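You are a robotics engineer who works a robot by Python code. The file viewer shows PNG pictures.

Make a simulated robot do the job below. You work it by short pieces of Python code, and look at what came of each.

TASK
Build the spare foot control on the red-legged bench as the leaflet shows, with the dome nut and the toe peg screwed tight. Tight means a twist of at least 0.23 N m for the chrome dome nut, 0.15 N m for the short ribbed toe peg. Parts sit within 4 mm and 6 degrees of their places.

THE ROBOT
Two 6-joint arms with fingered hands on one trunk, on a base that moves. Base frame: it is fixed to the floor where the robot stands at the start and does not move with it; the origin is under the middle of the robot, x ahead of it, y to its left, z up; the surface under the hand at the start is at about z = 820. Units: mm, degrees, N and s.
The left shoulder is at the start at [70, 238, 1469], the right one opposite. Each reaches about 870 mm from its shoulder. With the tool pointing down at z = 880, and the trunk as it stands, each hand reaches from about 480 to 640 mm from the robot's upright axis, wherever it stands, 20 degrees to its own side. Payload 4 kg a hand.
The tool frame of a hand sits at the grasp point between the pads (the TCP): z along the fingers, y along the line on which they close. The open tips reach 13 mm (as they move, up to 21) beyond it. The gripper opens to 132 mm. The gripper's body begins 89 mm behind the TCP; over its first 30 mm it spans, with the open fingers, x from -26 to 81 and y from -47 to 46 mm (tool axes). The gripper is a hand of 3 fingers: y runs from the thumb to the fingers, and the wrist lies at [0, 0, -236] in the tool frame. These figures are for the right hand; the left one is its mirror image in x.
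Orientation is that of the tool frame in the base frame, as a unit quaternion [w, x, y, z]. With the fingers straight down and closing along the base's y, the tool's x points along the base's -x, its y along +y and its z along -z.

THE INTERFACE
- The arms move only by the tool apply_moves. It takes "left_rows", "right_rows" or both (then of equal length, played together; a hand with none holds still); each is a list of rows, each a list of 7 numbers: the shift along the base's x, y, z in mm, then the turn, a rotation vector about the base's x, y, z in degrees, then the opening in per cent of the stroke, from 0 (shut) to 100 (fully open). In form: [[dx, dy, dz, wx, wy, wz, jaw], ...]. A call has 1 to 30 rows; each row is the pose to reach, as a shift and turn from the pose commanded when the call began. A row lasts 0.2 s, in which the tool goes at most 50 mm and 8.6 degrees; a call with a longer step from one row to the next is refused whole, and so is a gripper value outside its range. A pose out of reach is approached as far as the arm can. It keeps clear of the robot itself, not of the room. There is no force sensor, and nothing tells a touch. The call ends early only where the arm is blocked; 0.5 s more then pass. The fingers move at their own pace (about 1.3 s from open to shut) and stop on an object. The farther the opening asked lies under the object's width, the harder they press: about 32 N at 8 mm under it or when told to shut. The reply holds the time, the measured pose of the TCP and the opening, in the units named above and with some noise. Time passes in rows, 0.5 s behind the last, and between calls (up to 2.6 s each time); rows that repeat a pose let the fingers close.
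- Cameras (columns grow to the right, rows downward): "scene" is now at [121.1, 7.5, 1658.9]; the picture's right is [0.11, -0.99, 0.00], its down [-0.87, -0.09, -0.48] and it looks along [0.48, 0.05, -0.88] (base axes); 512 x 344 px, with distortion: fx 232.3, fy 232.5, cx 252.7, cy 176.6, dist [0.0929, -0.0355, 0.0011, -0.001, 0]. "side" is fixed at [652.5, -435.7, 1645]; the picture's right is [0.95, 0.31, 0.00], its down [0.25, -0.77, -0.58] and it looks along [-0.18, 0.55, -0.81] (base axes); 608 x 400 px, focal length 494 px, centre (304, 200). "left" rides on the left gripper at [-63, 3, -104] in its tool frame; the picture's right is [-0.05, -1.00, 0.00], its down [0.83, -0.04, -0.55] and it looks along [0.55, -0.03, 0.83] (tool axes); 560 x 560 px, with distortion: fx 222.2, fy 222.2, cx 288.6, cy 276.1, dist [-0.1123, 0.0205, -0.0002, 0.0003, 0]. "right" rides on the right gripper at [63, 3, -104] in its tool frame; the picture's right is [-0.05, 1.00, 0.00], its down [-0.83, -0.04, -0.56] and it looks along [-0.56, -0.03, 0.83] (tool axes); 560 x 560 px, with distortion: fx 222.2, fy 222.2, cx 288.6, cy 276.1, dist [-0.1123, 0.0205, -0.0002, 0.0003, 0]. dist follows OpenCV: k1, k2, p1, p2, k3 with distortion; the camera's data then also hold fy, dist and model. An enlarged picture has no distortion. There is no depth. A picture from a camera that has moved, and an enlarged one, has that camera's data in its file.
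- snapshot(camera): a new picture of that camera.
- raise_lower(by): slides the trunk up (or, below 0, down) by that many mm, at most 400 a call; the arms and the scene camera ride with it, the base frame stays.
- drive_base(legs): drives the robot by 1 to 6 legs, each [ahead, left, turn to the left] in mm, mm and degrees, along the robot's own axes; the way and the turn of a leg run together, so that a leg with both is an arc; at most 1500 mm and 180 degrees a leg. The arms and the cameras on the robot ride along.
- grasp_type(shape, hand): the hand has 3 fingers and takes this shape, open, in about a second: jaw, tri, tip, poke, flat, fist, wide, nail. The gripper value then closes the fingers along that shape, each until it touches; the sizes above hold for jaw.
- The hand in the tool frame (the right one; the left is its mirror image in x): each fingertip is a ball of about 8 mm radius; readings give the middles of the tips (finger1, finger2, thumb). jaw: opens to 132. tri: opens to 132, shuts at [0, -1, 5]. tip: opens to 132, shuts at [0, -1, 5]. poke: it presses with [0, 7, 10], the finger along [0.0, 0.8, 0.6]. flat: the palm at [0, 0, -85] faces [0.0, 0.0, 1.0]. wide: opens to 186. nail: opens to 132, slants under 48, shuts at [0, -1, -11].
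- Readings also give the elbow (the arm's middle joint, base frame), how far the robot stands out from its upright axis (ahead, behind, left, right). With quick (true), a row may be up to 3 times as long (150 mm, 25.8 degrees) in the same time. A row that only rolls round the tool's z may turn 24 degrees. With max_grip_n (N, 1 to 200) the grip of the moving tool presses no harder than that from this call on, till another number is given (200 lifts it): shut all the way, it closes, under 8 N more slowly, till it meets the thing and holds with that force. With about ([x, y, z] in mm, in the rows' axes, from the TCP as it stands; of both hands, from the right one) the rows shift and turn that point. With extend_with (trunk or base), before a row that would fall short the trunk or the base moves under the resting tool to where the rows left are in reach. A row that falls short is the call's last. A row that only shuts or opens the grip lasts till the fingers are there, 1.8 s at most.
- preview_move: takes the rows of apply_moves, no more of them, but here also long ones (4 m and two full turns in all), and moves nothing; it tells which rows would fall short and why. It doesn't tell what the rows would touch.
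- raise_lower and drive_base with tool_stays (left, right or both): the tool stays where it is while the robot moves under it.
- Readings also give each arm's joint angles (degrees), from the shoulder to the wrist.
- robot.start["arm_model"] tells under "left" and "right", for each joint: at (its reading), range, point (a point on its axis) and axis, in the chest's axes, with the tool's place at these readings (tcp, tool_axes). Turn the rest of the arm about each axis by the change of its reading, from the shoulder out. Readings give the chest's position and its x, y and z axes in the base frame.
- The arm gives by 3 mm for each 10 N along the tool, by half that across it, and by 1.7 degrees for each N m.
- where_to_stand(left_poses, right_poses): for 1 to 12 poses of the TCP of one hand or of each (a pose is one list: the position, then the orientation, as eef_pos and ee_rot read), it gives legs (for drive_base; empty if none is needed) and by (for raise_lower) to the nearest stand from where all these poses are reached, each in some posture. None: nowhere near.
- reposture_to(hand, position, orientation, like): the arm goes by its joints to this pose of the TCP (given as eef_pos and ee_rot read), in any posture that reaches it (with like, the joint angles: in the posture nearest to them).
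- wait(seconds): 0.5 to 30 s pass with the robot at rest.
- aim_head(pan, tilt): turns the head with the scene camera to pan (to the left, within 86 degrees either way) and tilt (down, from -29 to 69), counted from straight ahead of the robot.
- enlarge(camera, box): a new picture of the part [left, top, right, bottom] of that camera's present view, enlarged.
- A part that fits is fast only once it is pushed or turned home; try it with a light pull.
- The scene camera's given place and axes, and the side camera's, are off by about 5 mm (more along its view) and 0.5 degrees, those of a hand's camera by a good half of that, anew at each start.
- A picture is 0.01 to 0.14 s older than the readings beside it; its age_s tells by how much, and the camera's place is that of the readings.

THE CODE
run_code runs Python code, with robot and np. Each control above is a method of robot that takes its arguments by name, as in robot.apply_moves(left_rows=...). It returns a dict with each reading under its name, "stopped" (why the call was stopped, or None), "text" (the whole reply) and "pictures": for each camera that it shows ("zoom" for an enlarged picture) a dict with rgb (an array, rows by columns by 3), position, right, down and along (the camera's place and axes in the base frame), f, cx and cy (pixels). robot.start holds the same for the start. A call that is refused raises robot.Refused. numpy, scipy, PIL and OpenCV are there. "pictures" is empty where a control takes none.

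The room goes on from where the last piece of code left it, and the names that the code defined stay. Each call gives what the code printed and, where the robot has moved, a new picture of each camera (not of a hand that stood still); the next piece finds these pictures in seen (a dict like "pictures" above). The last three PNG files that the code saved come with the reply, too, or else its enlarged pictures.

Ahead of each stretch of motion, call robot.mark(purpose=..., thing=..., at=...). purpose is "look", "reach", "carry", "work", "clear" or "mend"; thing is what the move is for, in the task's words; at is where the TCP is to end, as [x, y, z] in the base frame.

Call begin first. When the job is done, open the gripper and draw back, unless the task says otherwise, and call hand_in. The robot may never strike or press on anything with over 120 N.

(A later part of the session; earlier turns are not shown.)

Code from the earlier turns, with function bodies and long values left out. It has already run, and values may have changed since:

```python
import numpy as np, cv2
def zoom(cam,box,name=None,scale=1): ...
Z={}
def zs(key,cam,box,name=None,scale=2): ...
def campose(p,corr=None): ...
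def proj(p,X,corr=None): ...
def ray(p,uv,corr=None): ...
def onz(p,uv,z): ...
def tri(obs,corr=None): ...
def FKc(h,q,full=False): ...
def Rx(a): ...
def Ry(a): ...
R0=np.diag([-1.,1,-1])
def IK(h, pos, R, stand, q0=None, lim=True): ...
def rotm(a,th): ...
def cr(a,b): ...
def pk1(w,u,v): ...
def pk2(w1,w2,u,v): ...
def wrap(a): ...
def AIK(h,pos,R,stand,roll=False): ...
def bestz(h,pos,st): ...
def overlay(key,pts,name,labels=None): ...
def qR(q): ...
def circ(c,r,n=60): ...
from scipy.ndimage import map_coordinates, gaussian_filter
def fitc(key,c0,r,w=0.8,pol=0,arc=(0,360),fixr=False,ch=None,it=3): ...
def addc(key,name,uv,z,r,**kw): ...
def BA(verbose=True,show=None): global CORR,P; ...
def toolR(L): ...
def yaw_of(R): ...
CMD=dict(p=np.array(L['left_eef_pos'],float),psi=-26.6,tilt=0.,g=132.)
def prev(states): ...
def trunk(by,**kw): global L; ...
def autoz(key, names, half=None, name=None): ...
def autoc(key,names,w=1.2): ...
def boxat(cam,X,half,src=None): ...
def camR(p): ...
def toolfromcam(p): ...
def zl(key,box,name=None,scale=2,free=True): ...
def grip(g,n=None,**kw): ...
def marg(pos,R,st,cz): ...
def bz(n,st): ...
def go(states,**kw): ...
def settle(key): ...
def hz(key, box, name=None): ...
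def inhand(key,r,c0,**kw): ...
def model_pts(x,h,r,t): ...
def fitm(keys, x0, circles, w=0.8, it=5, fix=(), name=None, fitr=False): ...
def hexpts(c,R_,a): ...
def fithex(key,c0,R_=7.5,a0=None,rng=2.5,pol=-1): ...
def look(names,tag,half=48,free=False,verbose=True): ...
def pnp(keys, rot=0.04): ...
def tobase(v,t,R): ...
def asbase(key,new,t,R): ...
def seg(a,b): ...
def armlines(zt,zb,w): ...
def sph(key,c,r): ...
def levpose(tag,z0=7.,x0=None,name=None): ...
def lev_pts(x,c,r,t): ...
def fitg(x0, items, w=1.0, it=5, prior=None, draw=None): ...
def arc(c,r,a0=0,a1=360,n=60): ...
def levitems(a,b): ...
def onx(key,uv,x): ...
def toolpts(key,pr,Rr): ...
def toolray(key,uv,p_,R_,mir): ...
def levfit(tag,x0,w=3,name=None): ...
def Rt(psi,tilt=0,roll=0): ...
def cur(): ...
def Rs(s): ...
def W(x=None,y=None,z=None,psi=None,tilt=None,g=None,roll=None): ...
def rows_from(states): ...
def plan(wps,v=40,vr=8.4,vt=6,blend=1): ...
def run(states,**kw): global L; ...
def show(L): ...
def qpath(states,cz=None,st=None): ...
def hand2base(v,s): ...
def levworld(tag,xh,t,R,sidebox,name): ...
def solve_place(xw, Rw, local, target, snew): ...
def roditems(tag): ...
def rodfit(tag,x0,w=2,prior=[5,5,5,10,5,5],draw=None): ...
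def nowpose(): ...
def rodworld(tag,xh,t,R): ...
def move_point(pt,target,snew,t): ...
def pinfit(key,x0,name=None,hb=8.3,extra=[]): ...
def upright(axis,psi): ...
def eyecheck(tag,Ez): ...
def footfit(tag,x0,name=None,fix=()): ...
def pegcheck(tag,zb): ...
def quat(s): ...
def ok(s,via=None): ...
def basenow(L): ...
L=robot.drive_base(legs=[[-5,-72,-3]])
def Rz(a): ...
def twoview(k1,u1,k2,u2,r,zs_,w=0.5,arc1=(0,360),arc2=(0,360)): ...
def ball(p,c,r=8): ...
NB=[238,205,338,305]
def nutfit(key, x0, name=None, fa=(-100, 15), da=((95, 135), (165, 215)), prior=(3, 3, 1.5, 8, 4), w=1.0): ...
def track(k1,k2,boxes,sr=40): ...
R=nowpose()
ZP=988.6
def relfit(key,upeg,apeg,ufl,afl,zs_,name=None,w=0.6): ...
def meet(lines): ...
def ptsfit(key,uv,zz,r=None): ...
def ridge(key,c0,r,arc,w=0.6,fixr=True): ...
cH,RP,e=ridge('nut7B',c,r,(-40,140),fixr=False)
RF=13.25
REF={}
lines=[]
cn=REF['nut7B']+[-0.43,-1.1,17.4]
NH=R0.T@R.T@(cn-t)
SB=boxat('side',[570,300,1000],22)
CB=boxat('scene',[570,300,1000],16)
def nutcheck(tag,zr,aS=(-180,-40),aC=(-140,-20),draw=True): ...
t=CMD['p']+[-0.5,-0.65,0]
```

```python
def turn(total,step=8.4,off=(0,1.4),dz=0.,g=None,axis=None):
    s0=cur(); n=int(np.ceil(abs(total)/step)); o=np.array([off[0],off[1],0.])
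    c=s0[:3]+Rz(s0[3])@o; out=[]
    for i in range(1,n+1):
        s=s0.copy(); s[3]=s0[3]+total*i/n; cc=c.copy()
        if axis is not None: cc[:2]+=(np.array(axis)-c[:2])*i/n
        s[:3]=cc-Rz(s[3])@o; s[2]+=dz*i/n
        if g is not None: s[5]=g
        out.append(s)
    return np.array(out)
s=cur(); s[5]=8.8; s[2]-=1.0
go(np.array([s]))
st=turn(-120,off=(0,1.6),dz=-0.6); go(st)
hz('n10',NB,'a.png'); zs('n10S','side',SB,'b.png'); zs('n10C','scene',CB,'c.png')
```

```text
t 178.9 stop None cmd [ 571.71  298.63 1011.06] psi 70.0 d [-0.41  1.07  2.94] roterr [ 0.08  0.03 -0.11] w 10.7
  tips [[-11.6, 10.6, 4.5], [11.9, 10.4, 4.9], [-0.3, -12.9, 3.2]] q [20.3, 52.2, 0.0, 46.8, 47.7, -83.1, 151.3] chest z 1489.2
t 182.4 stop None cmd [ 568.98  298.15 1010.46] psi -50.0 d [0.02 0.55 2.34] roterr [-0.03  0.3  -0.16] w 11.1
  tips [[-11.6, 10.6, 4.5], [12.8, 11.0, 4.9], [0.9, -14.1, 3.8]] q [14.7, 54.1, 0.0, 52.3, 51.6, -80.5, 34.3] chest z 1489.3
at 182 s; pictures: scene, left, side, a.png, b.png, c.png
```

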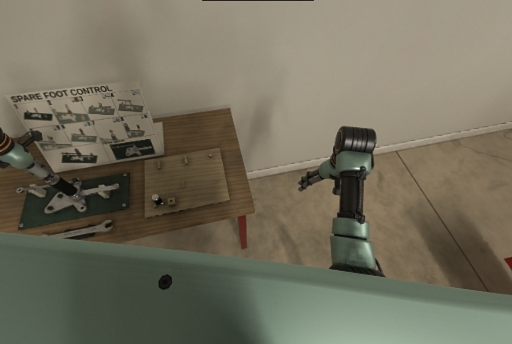

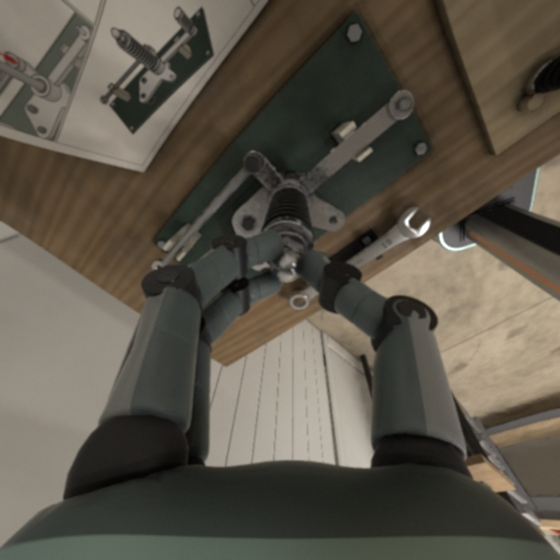

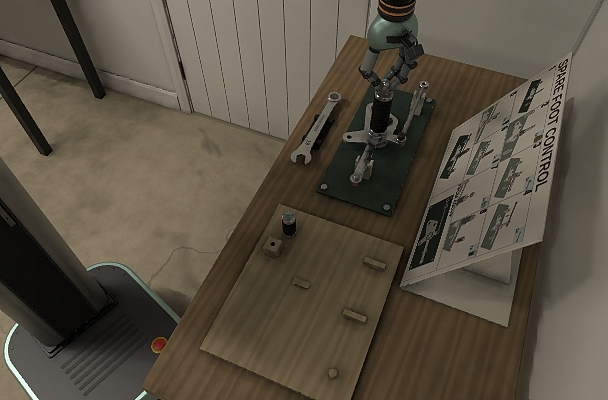

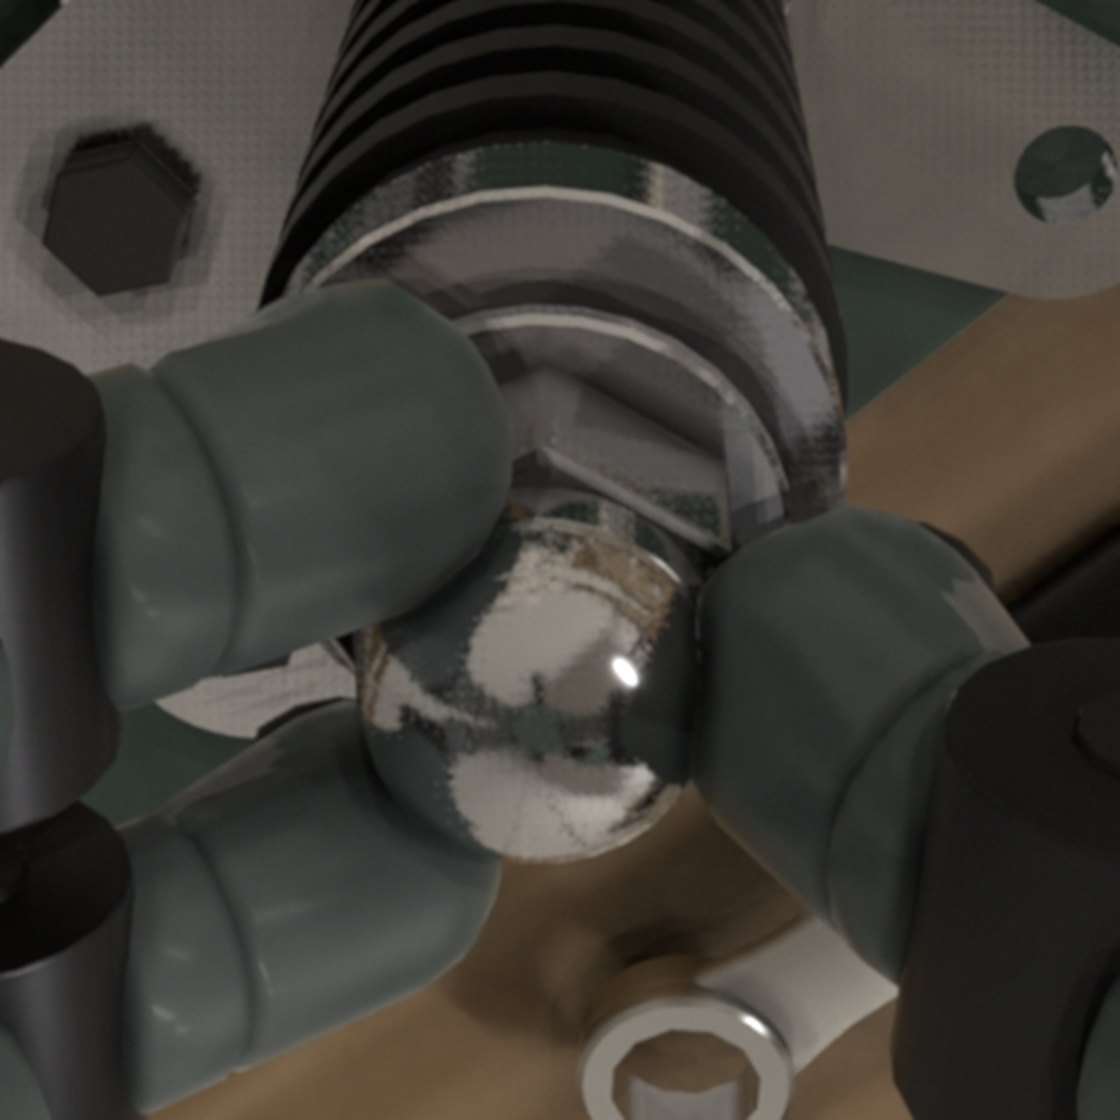

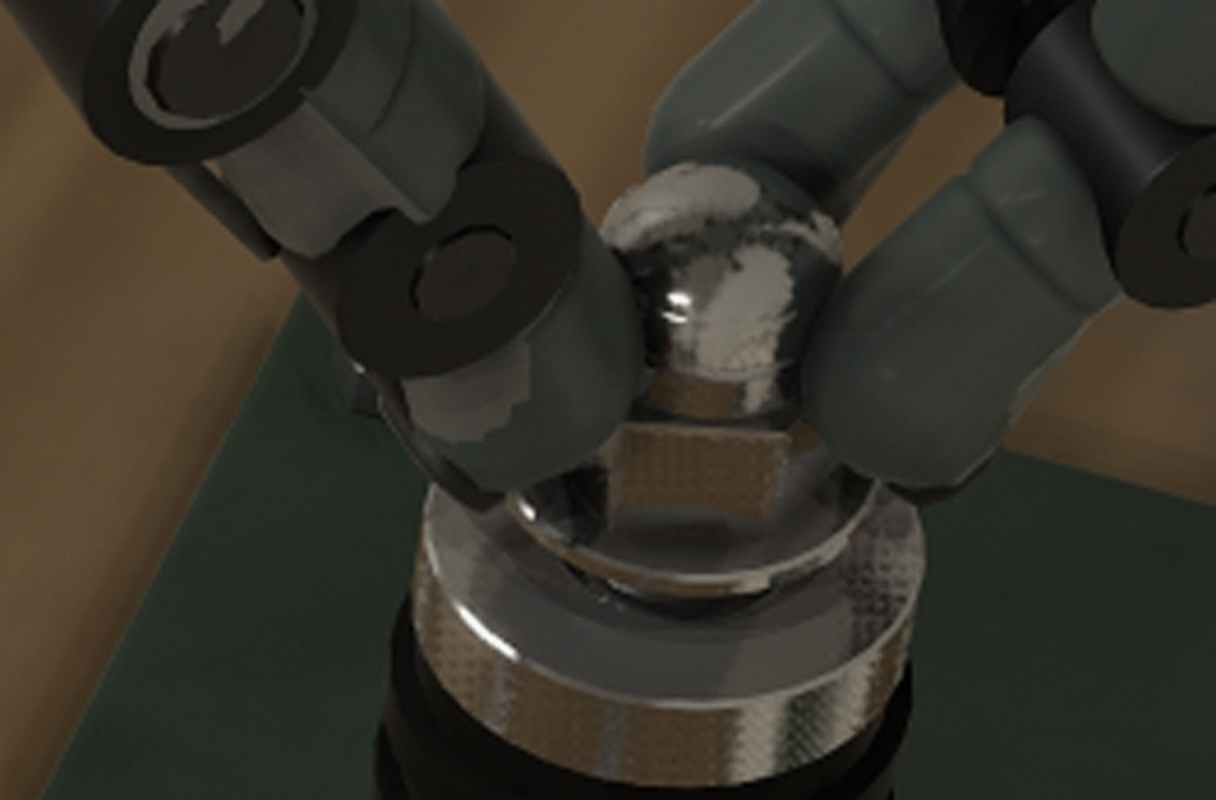

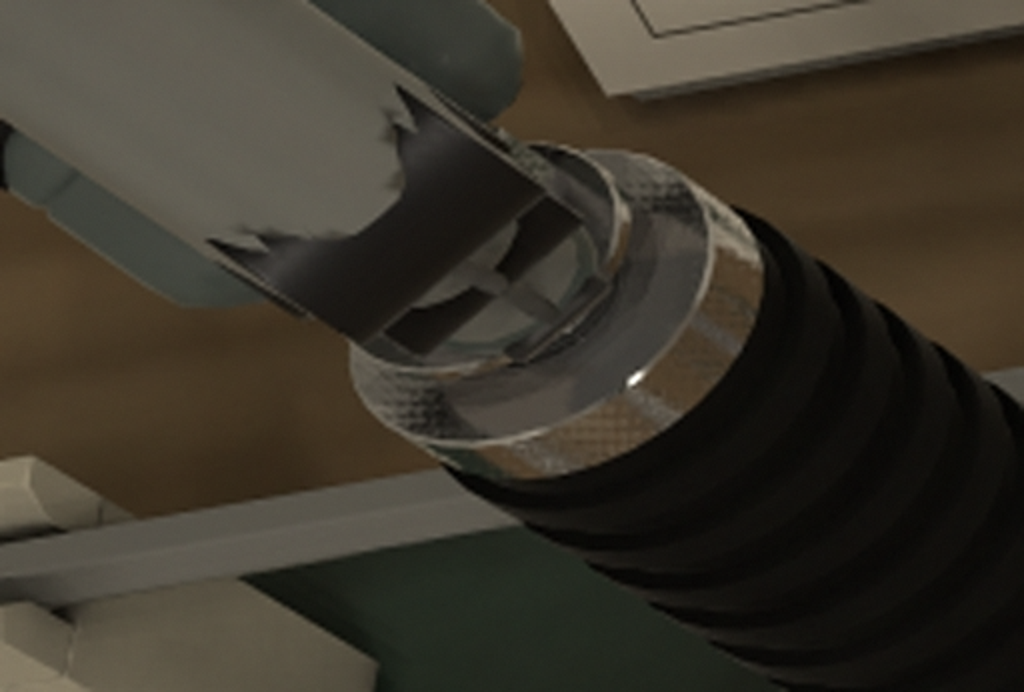

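```python
def rimz(key,zr,arc=(-150,-45)):
    # height of the flange rim from the side camera, taking it to be on the post's axis
    p=Z[key]; g=p['rgb'].astype(float).mean(2); g=gaussian_filter(g,0.8)-gaussian_filter(g,3.0)
    t=np.radians(np.linspace(arc[0],arc[1],60)); zs_=np.arange(zr-1.5,zr+1.5,0.05); sc=[]
    for z in zs_:
        X=np.c_[REF['nutS3'][0]+RF*np.cos(t),REF['nutS3'][1]+RF*np.sin(t),0*t+z]; u=proj(p,X)/p['scale']-.5
        sc.append(np.median(map_coordinates(g,[u[:,1],u[:,0]],order=3)))
    return round(zs_[np.argmax(sc)],2),round(max(sc),1)
print(rimz('n9S',998.3),rimz('n10S',997.7))
st=turn(-180,off=(0,1.4),dz=-0.5); st[:,6]=np.linspace(CMD['roll'],0,len(st)+1)[1:]
go(st)
hz('n11',NB,'a.png'); zs('n11S','side',SB,'b.png'); print(rimz('n11S',997))
```

```text
(np.float64(997.15), np.float64(16.5)) (np.float64(996.6), np.float64(12.7))
t 187.3 stop None cmd [ 571.13  299.95 1009.96] psi -230.0 d [0.87 1.25 0.94] roterr [-0.3  -0.11 -0.16] w 11.7
  tips [[-11.6, 10.6, 4.5], [12.8, 11.0, 4.9], [-0.4, -14.5, 2.5]] q [17.6, 53.4, 0.0, 48.7, 51.1, -81.2, -148.4] chest z 1488.2
(np.float64(995.7), np.float64(8.3))
at 187 s; pictures: scene, left, side, a.png, b.png
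```

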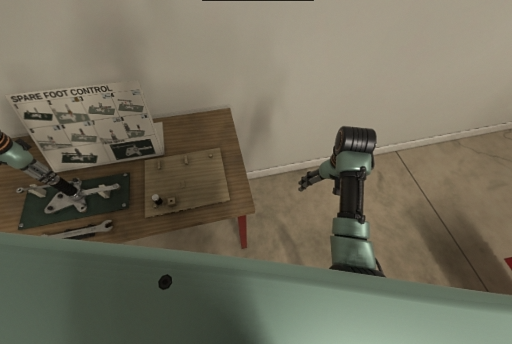

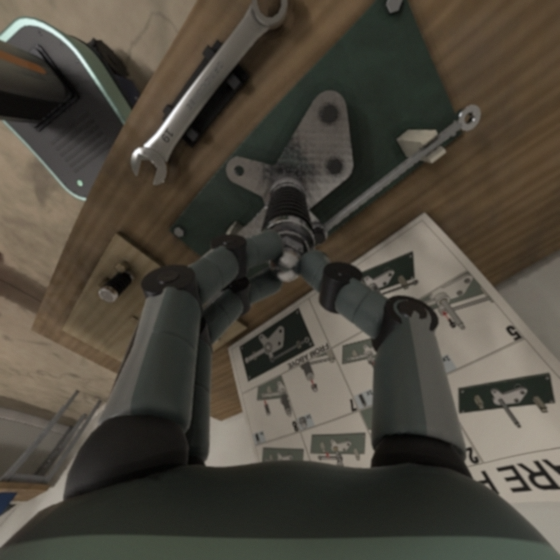

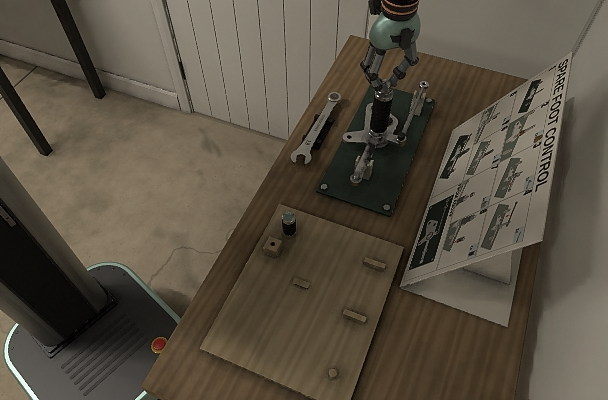

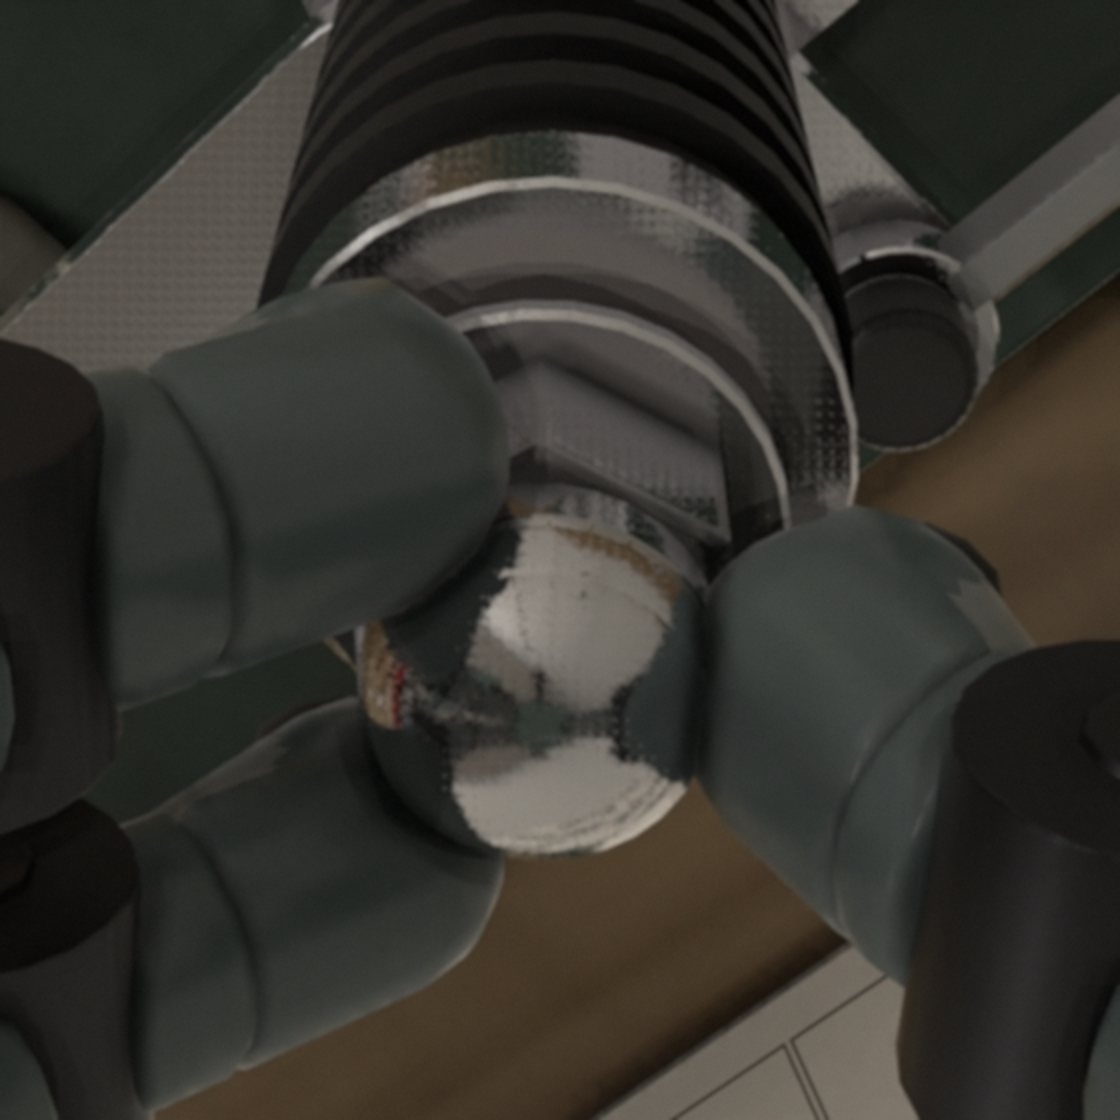

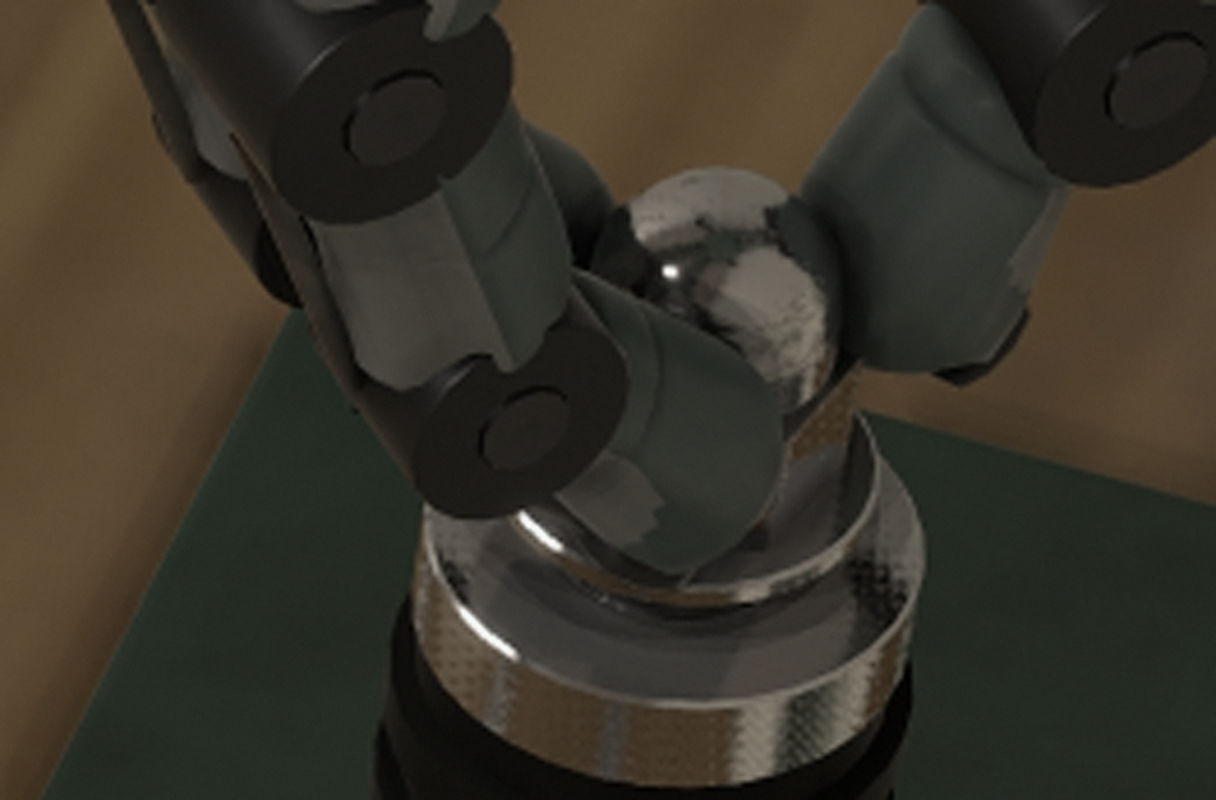

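```python
AX=np.array([570.1,299.15]); OFFY=1.2
def at_axis(psi,z,g,offy=None):
    o=Rz(psi)@np.array([0,OFFY if offy is None else offy,0]); return np.array([AX[0]-o[0],AX[1]-o[1],z,psi,0,g,0])
def rewind(psi1,z1,gopen,offy=None):
    s0=cur(); s=s0.copy(); s[5]=gopen; out=[s.copy()]
    s=at_axis(s0[3]+8,z1,gopen,offy); s[:2]=at_axis(psi1,z1,gopen,offy)[:2]; out.append(s.copy())
    n=int(np.ceil((psi1-s[3])/23.9)); a0=s[3]
    for i in range(1,n+1):
        s=s.copy(); s[3]=a0+(psi1-a0)*i/n; out.append(s)
    return np.array(out)
st=rewind(70,1007.3,27); print(np.round(st,1))
s=st[0].copy(); run([s,s]); print('w',L['left_grip_width'])
```

```text
[[ 571.1  299.9 1010.  -230.    -0.    27.     0. ]
 [ 571.2  298.7 1007.3 -222.     0.    27.     0. ]
 [ 571.2  298.7 1007.3 -199.5    0.    27.     0. ]
 [ 571.2  298.7 1007.3 -177.1    0.    27.     0. ]
 [ 571.2  298.7 1007.3 -154.6    0.    27.     0. ]
 [ 571.2  298.7 1007.3 -132.2    0.    27.     0. ]
 [ 571.2  298.7 1007.3 -109.7    0.    27.     0. ]
 [ 571.2  298.7 1007.3  -87.2    0.    27.     0. ]
 [ 571.2  298.7 1007.3  -64.8    0.    27.     0. ]
 [ 571.2  298.7 1007.3  -42.3    0.    27.     0. ]
 [ 571.2  298.7 1007.3  -19.8    0.    27.     0. ]
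 [ 571.2  298.7 1007.3    2.6    0.    27.     0. ]
 [ 571.2  298.7 1007.3   25.1    0.    27.     0. ]
 [ 571.2  298.7 1007.3   47.5    0.    27.     0. ]
 [ 571.2  298.7 1007.3   70.     0.    27.     0. ]]
t 188.8 stop None cmd [ 571.13  299.95 1009.96] psi -230.0 d [-0.53  0.35  0.44] roterr [ 0.01 -0.26 -0.31] w 26.4
  tips [[-11.8, 22.3, 6.4], [13.0, 21.6, 4.5], [-0.6, -23.6, 4.8]] q [17.0, 53.3, 0.0, 49.4, 50.8, -81.1, -147.8] chest z 1488.2
w 26.4
at 189 s; pictures: scene, left, side
```

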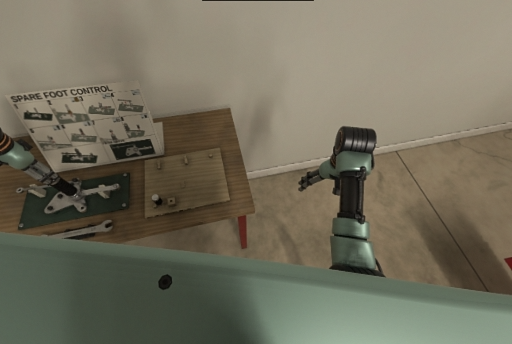

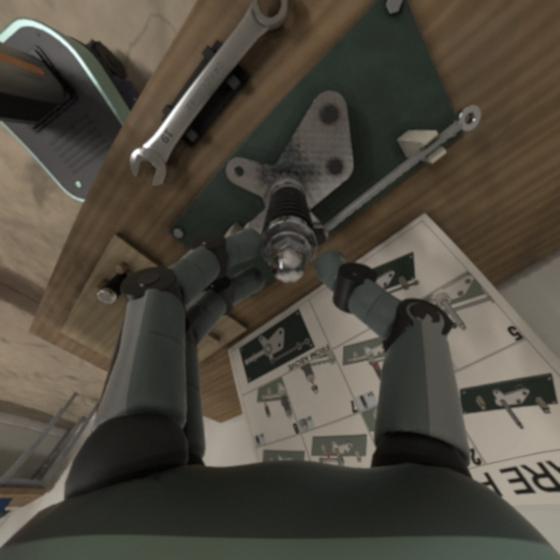

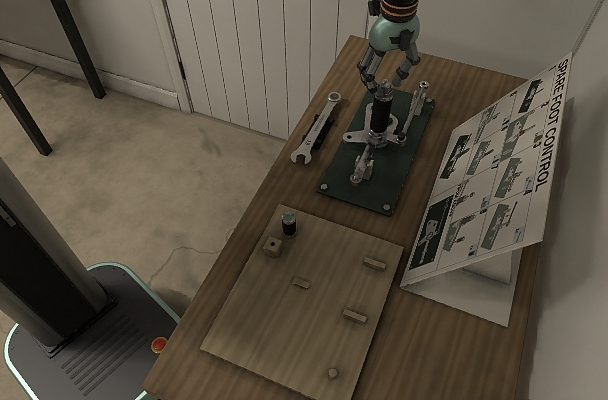

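```python
_rows_from=rows_from
def rows_from(states):
    rows=_rows_from(states)
    if abs(CMD['tilt'])<1e-6 and abs(CMD['roll'])<1e-6:
        for r,s in zip(rows,states):
            if abs(s[4])<1e-6 and abs(s[6])<1e-6: r[3:6]=[0.,0.,float(round(s[3]-CMD['psi'],4))]
    return rows
CMD['tilt']=0.; CMD['roll']=0.
try:
    go(st[1:])
except robot.Refused as e: print('refused',e)
hz('n12',NB,'a.png'); zs('n12S','side',SB,'b.png'); print(rimz('n12S',995.8))
def inhand(key,zr):
    # peg rim and flange rim in the hand's frame, and the flats' angle
    p=Z[key]; zt=CMD['p'][2]+0.8
    c0,_,e0=ridge(key,[0,OFFY,ZP-zt],RP,(-70,10),w=1.5); c1,_,e1=ridge(key,[c0[0],c0[1],zr-zt],RF,(-75,10),w=1.0)
    print('peg',c0,round(e0,2),'flange',c1,round(e1,2)); return c0,c1
c0,c1=inhand('n12',995.7); overlay('n12',[circ(c0,RP),circ(c1,RF)],'a.png')
```

```text
t 192.2 stop None cmd [ 571.23  298.74 1007.3 ] psi 70.0 d [1.07 0.16 3.3 ] roterr [ 0.06  0.32 -0.11] w 26.4
  tips [[-11.8, 22.3, 6.4], [13.0, 21.6, 4.5], [-0.6, -23.6, 4.8]] q [18.3, 52.7, 0.0, 48.2, 49.7, -81.5, 151.8] chest z 1488.2
(np.float64(995.75), np.float64(12.0))
peg [  0.57   1.47 -19.5 ] 0.04 flange [  0.02   1.34 -12.4 ] 0.03
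at 192 s; pictures: scene, left, side, b.png, a.png
```

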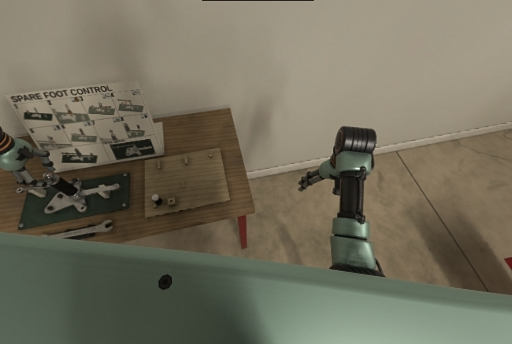

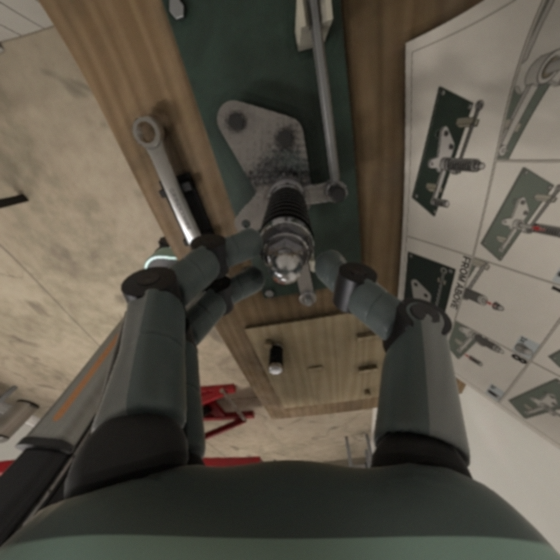

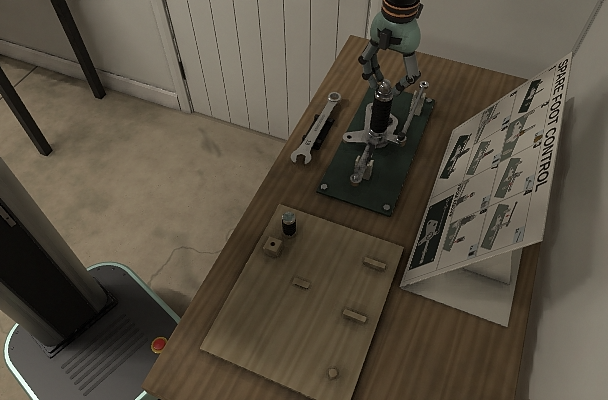

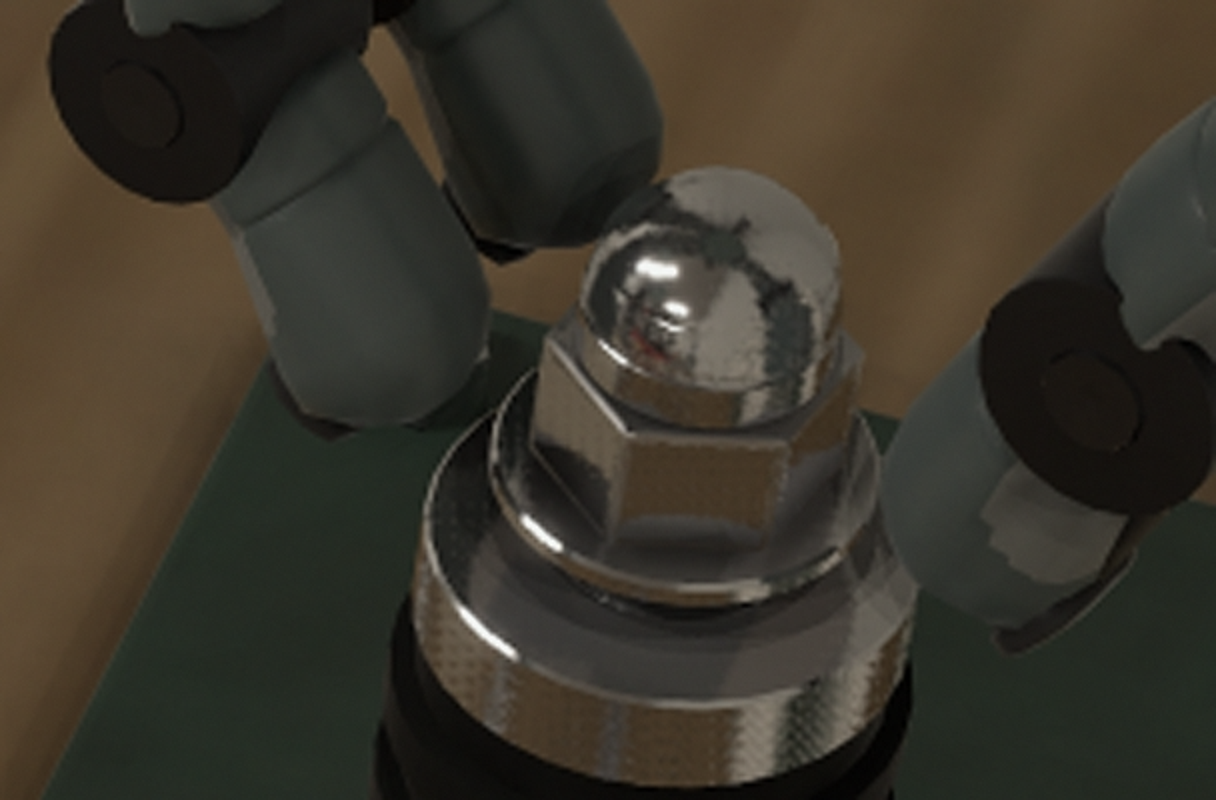

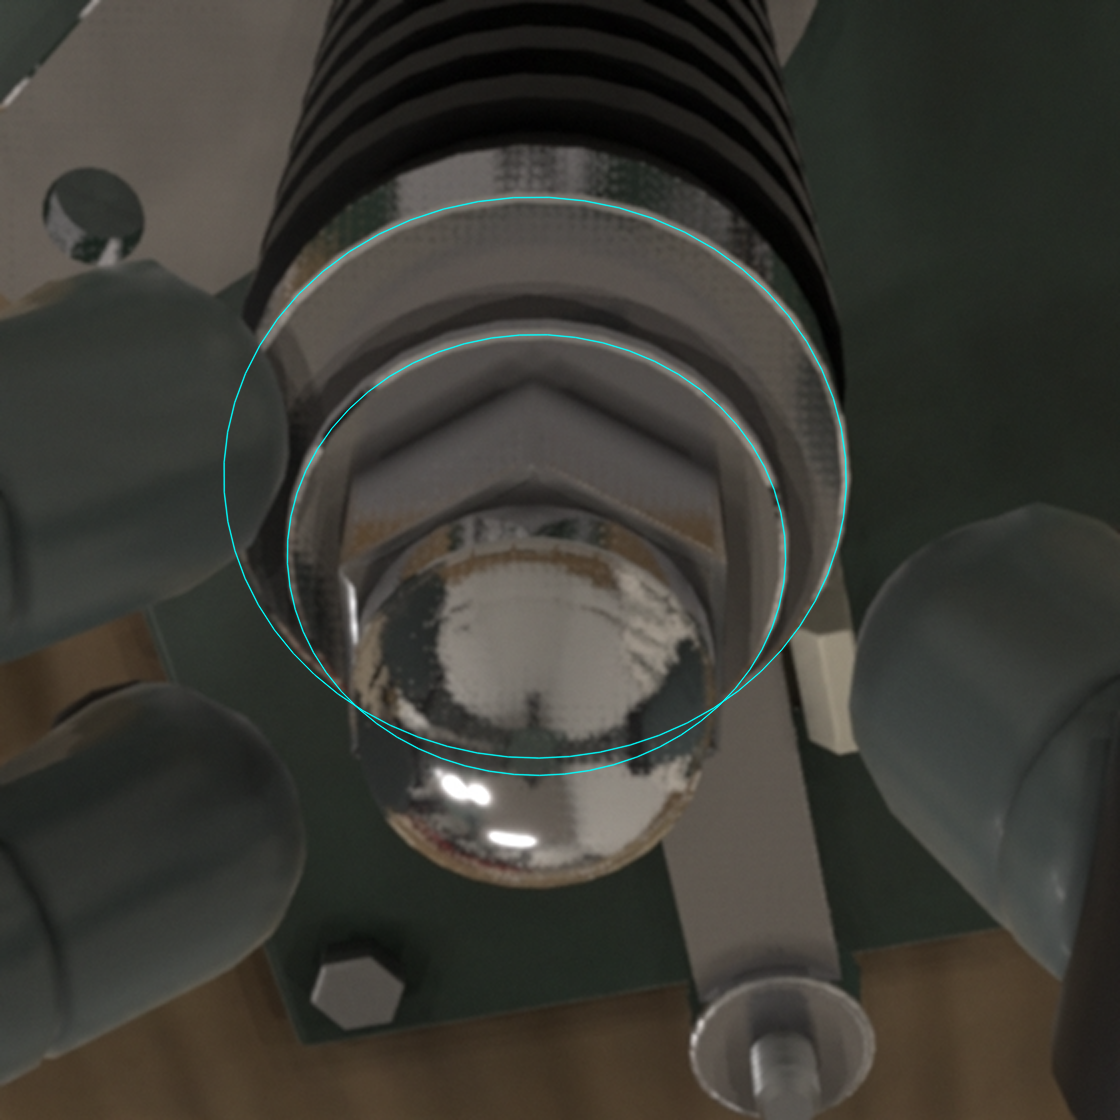

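```python
s=cur(); s[5]=9.0; s[2]-=0.3
run([s,s])
st=turn(-300,step=21.5,off=(0,1.3),dz=-1.3)
try:
    go(st); mode='shift'
except robot.Refused as e: print('refused',e); mode=None
hz('n13',NB,'a.png'); zs('n13S','side',SB,'b.png'); print(rimz('n13S',994.4))
```

```text
t 193.5 stop None cmd [ 571.23  298.74 1007.  ] psi 70.0 d [ 1.07 -0.04  1.9 ] roterr [ 0.06  0.32 -0.2 ] w 12.5
  tips [[-11.9, 12.0, 4.8], [12.8, 12.7, 3.8], [0.2, -12.5, 2.9]] q [18.1, 52.7, 0.0, 48.4, 49.7, -81.4, 151.8] chest z 1489.0
t 196.8 stop None cmd [ 571.    300.02 1005.7 ] psi -230.0 d [1.4  1.28 1.1 ] roterr [-0.15 -0.06 -0.31] w 11.5
  tips [[-12.3, 12.9, 4.3], [12.8, 12.7, 3.8], [0.0, -13.3, 4.0]] q [18.5, 52.6, 0.0, 47.3, 49.8, -80.8, -149.1] chest z 1488.5
(np.float64(992.95), np.float64(1.2))
at 197 s; pictures: scene, left, side, a.png, b.png
```

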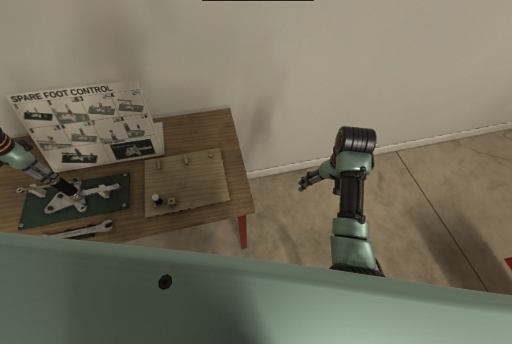

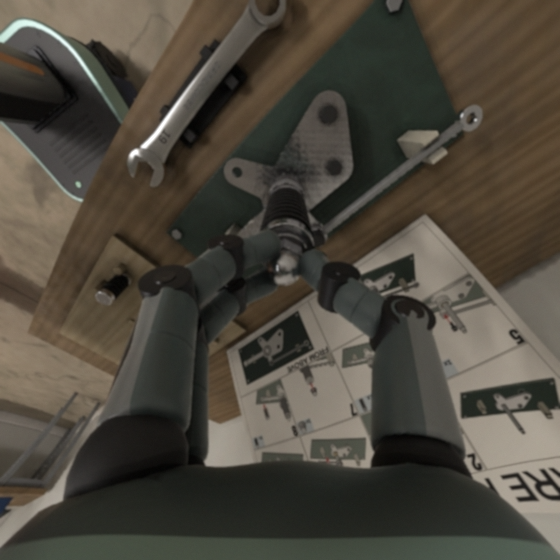

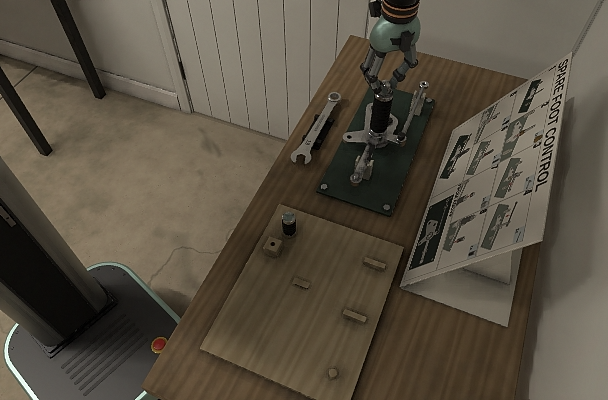

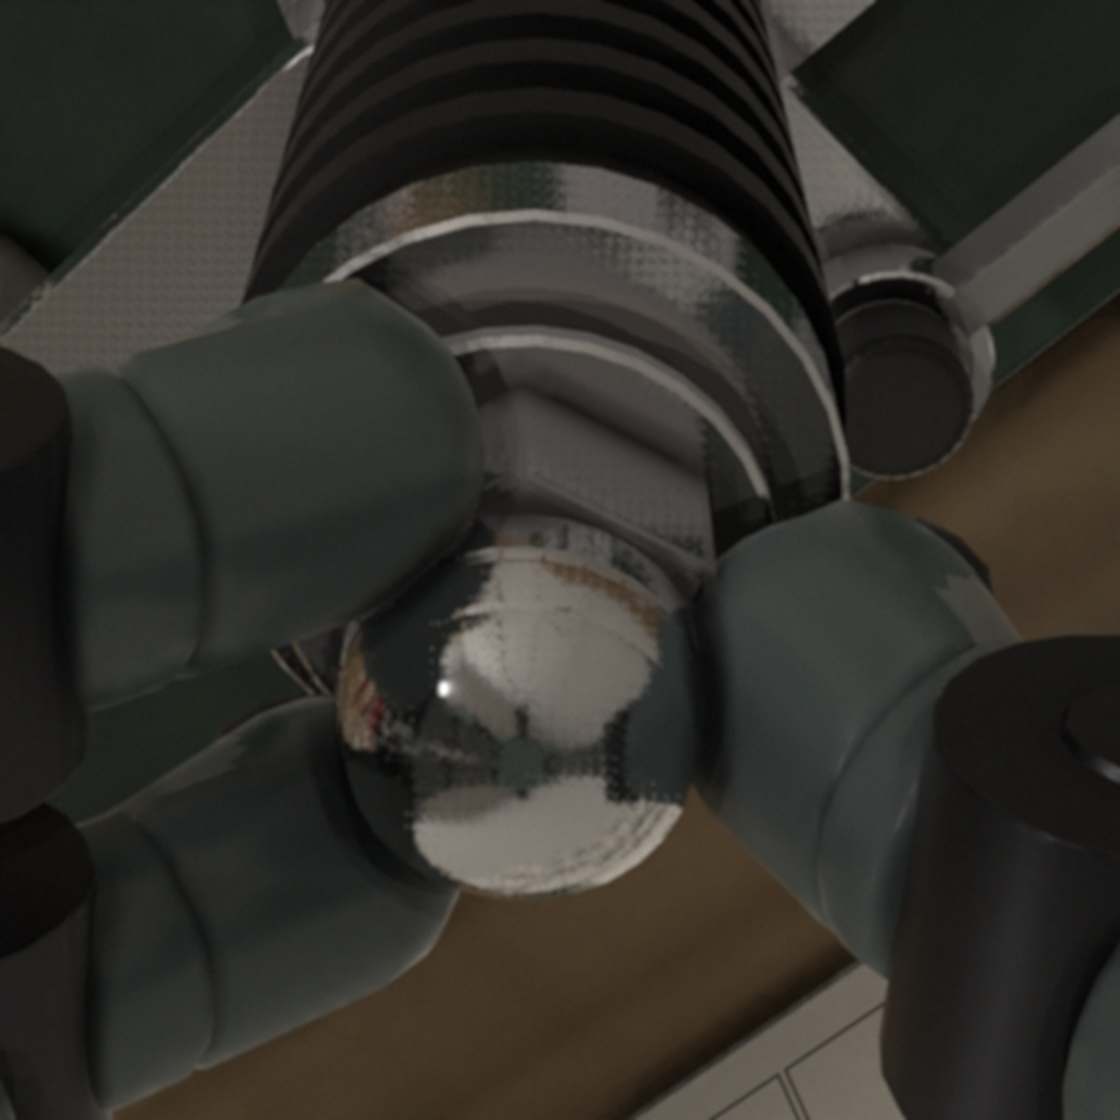

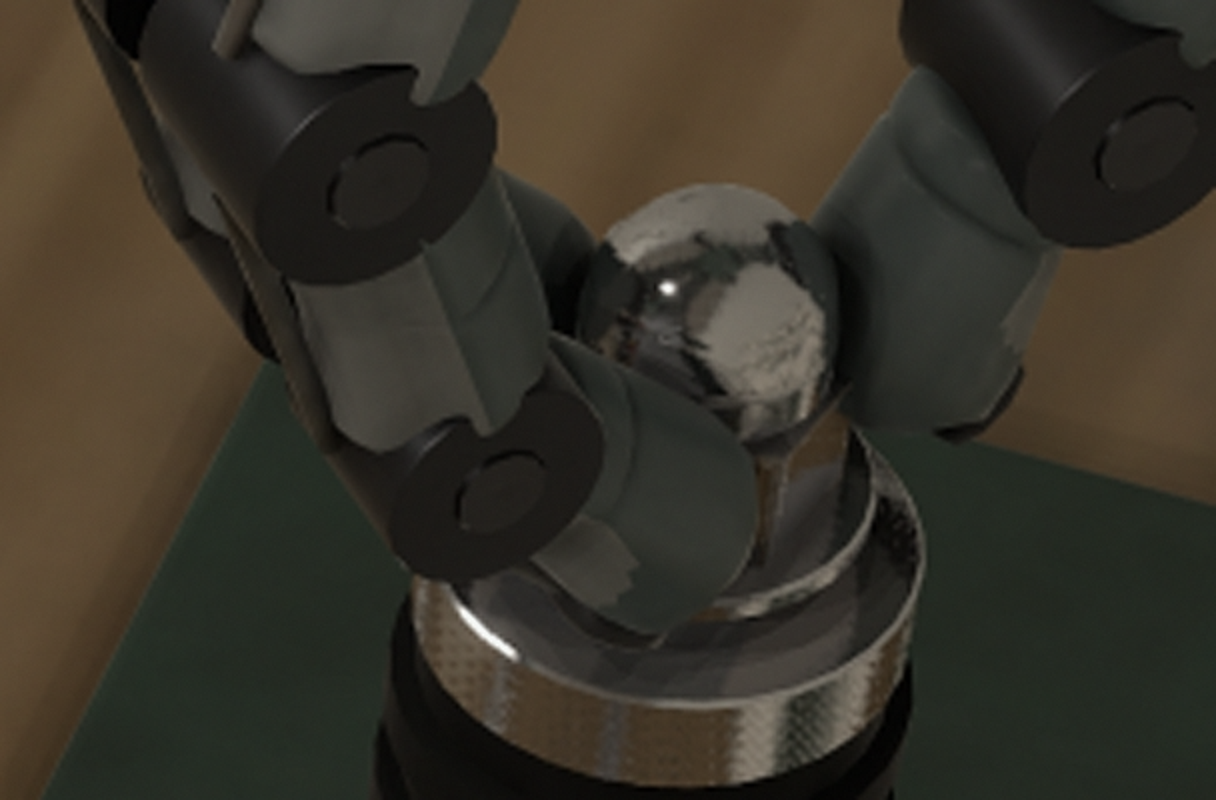

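```python
def regrip(psi1,z1,gopen=27,offy=1.3):
    s=cur(); s[5]=gopen; run([s,s])
    s0=cur(); n=int(np.ceil((psi1-s0[3])/23.5)); out=[]
    for i in range(1,n+1):
        a=min(1,i/4); e=at_axis(s0[3]+(psi1-s0[3])*i/n,s0[2]+(z1-s0[2])*a,gopen,offy); out.append(e)
    go(np.array(out))
regrip(70,1005.6)
hz('n14',NB); zs('n14S','side',SB,'c.png'); print(rimz('n14S',994.3)); inhand('n14',994.3)
s=cur(); s[5]=9.0
run([s,s])
go(turn(-300,step=23.2,off=(0,1.3),dz=-1.4))
hz('n15',NB,'a.png'); zs('n15S','side',SB,'b.png')
```

```text
t 198.1 stop None cmd [ 571.    300.02 1005.7 ] psi -230.0 d [ 1.5  -0.72  0.8 ] roterr [-0.1   0.05 -0.16] w 27.1
  tips [[-12.1, 22.1, 4.7], [11.8, 21.3, 4.5], [0.2, -23.0, 4.9]] q [18.2, 52.7, 0.0, 47.6, 50.0, -80.8, -148.7] chest z 1488.5
t 201.2 stop None cmd [ 571.32  298.71 1005.6 ] psi 70.0 d [ 1.28 -1.01  1.3 ] roterr [-0.09 -0.07  0.21] w 27.1
  tips [[-12.1, 22.1, 4.7], [11.8, 21.3, 4.5], [0.2, -23.0, 4.9]] q [18.2, 52.6, 0.0, 48.0, 49.9, -81.0, 151.9] chest z 1488.5
(np.float64(994.25), np.float64(12.7))
peg [  1.07   2.12 -17.8 ] 0.04 flange [  0.54   2.03 -12.1 ] 0.03
t 202.7 stop None cmd [ 571.32  298.71 1005.6 ] psi 70.0 d [ 1.78 -1.11  0.9 ] roterr [ 0.   0.  -0.2] w 14.2
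  tips [[-11.0, 14.3, 3.3], [12.2, 12.2, 3.4], [0.0, -12.8, 3.3]] q [18.2, 52.6, 0.0, 48.0, 49.9, -81.0, 151.7] chest z 1489.2
t 205.8 stop None cmd [ 571.1   299.99 1004.2 ] psi -230.0 d [0.5  1.51 1.7 ] roterr [-0.15 -0.06 -0.31] w 13.2
  tips [[-12.2, 12.9, 4.8], [11.8, 11.1, 3.9], [0.0, -12.8, 3.3]] q [18.6, 52.5, 0.0, 47.0, 49.8, -80.6, -149.2] chest z 1489.2
at 206 s; pictures: scene, side, c.png, a.png, b.png
```

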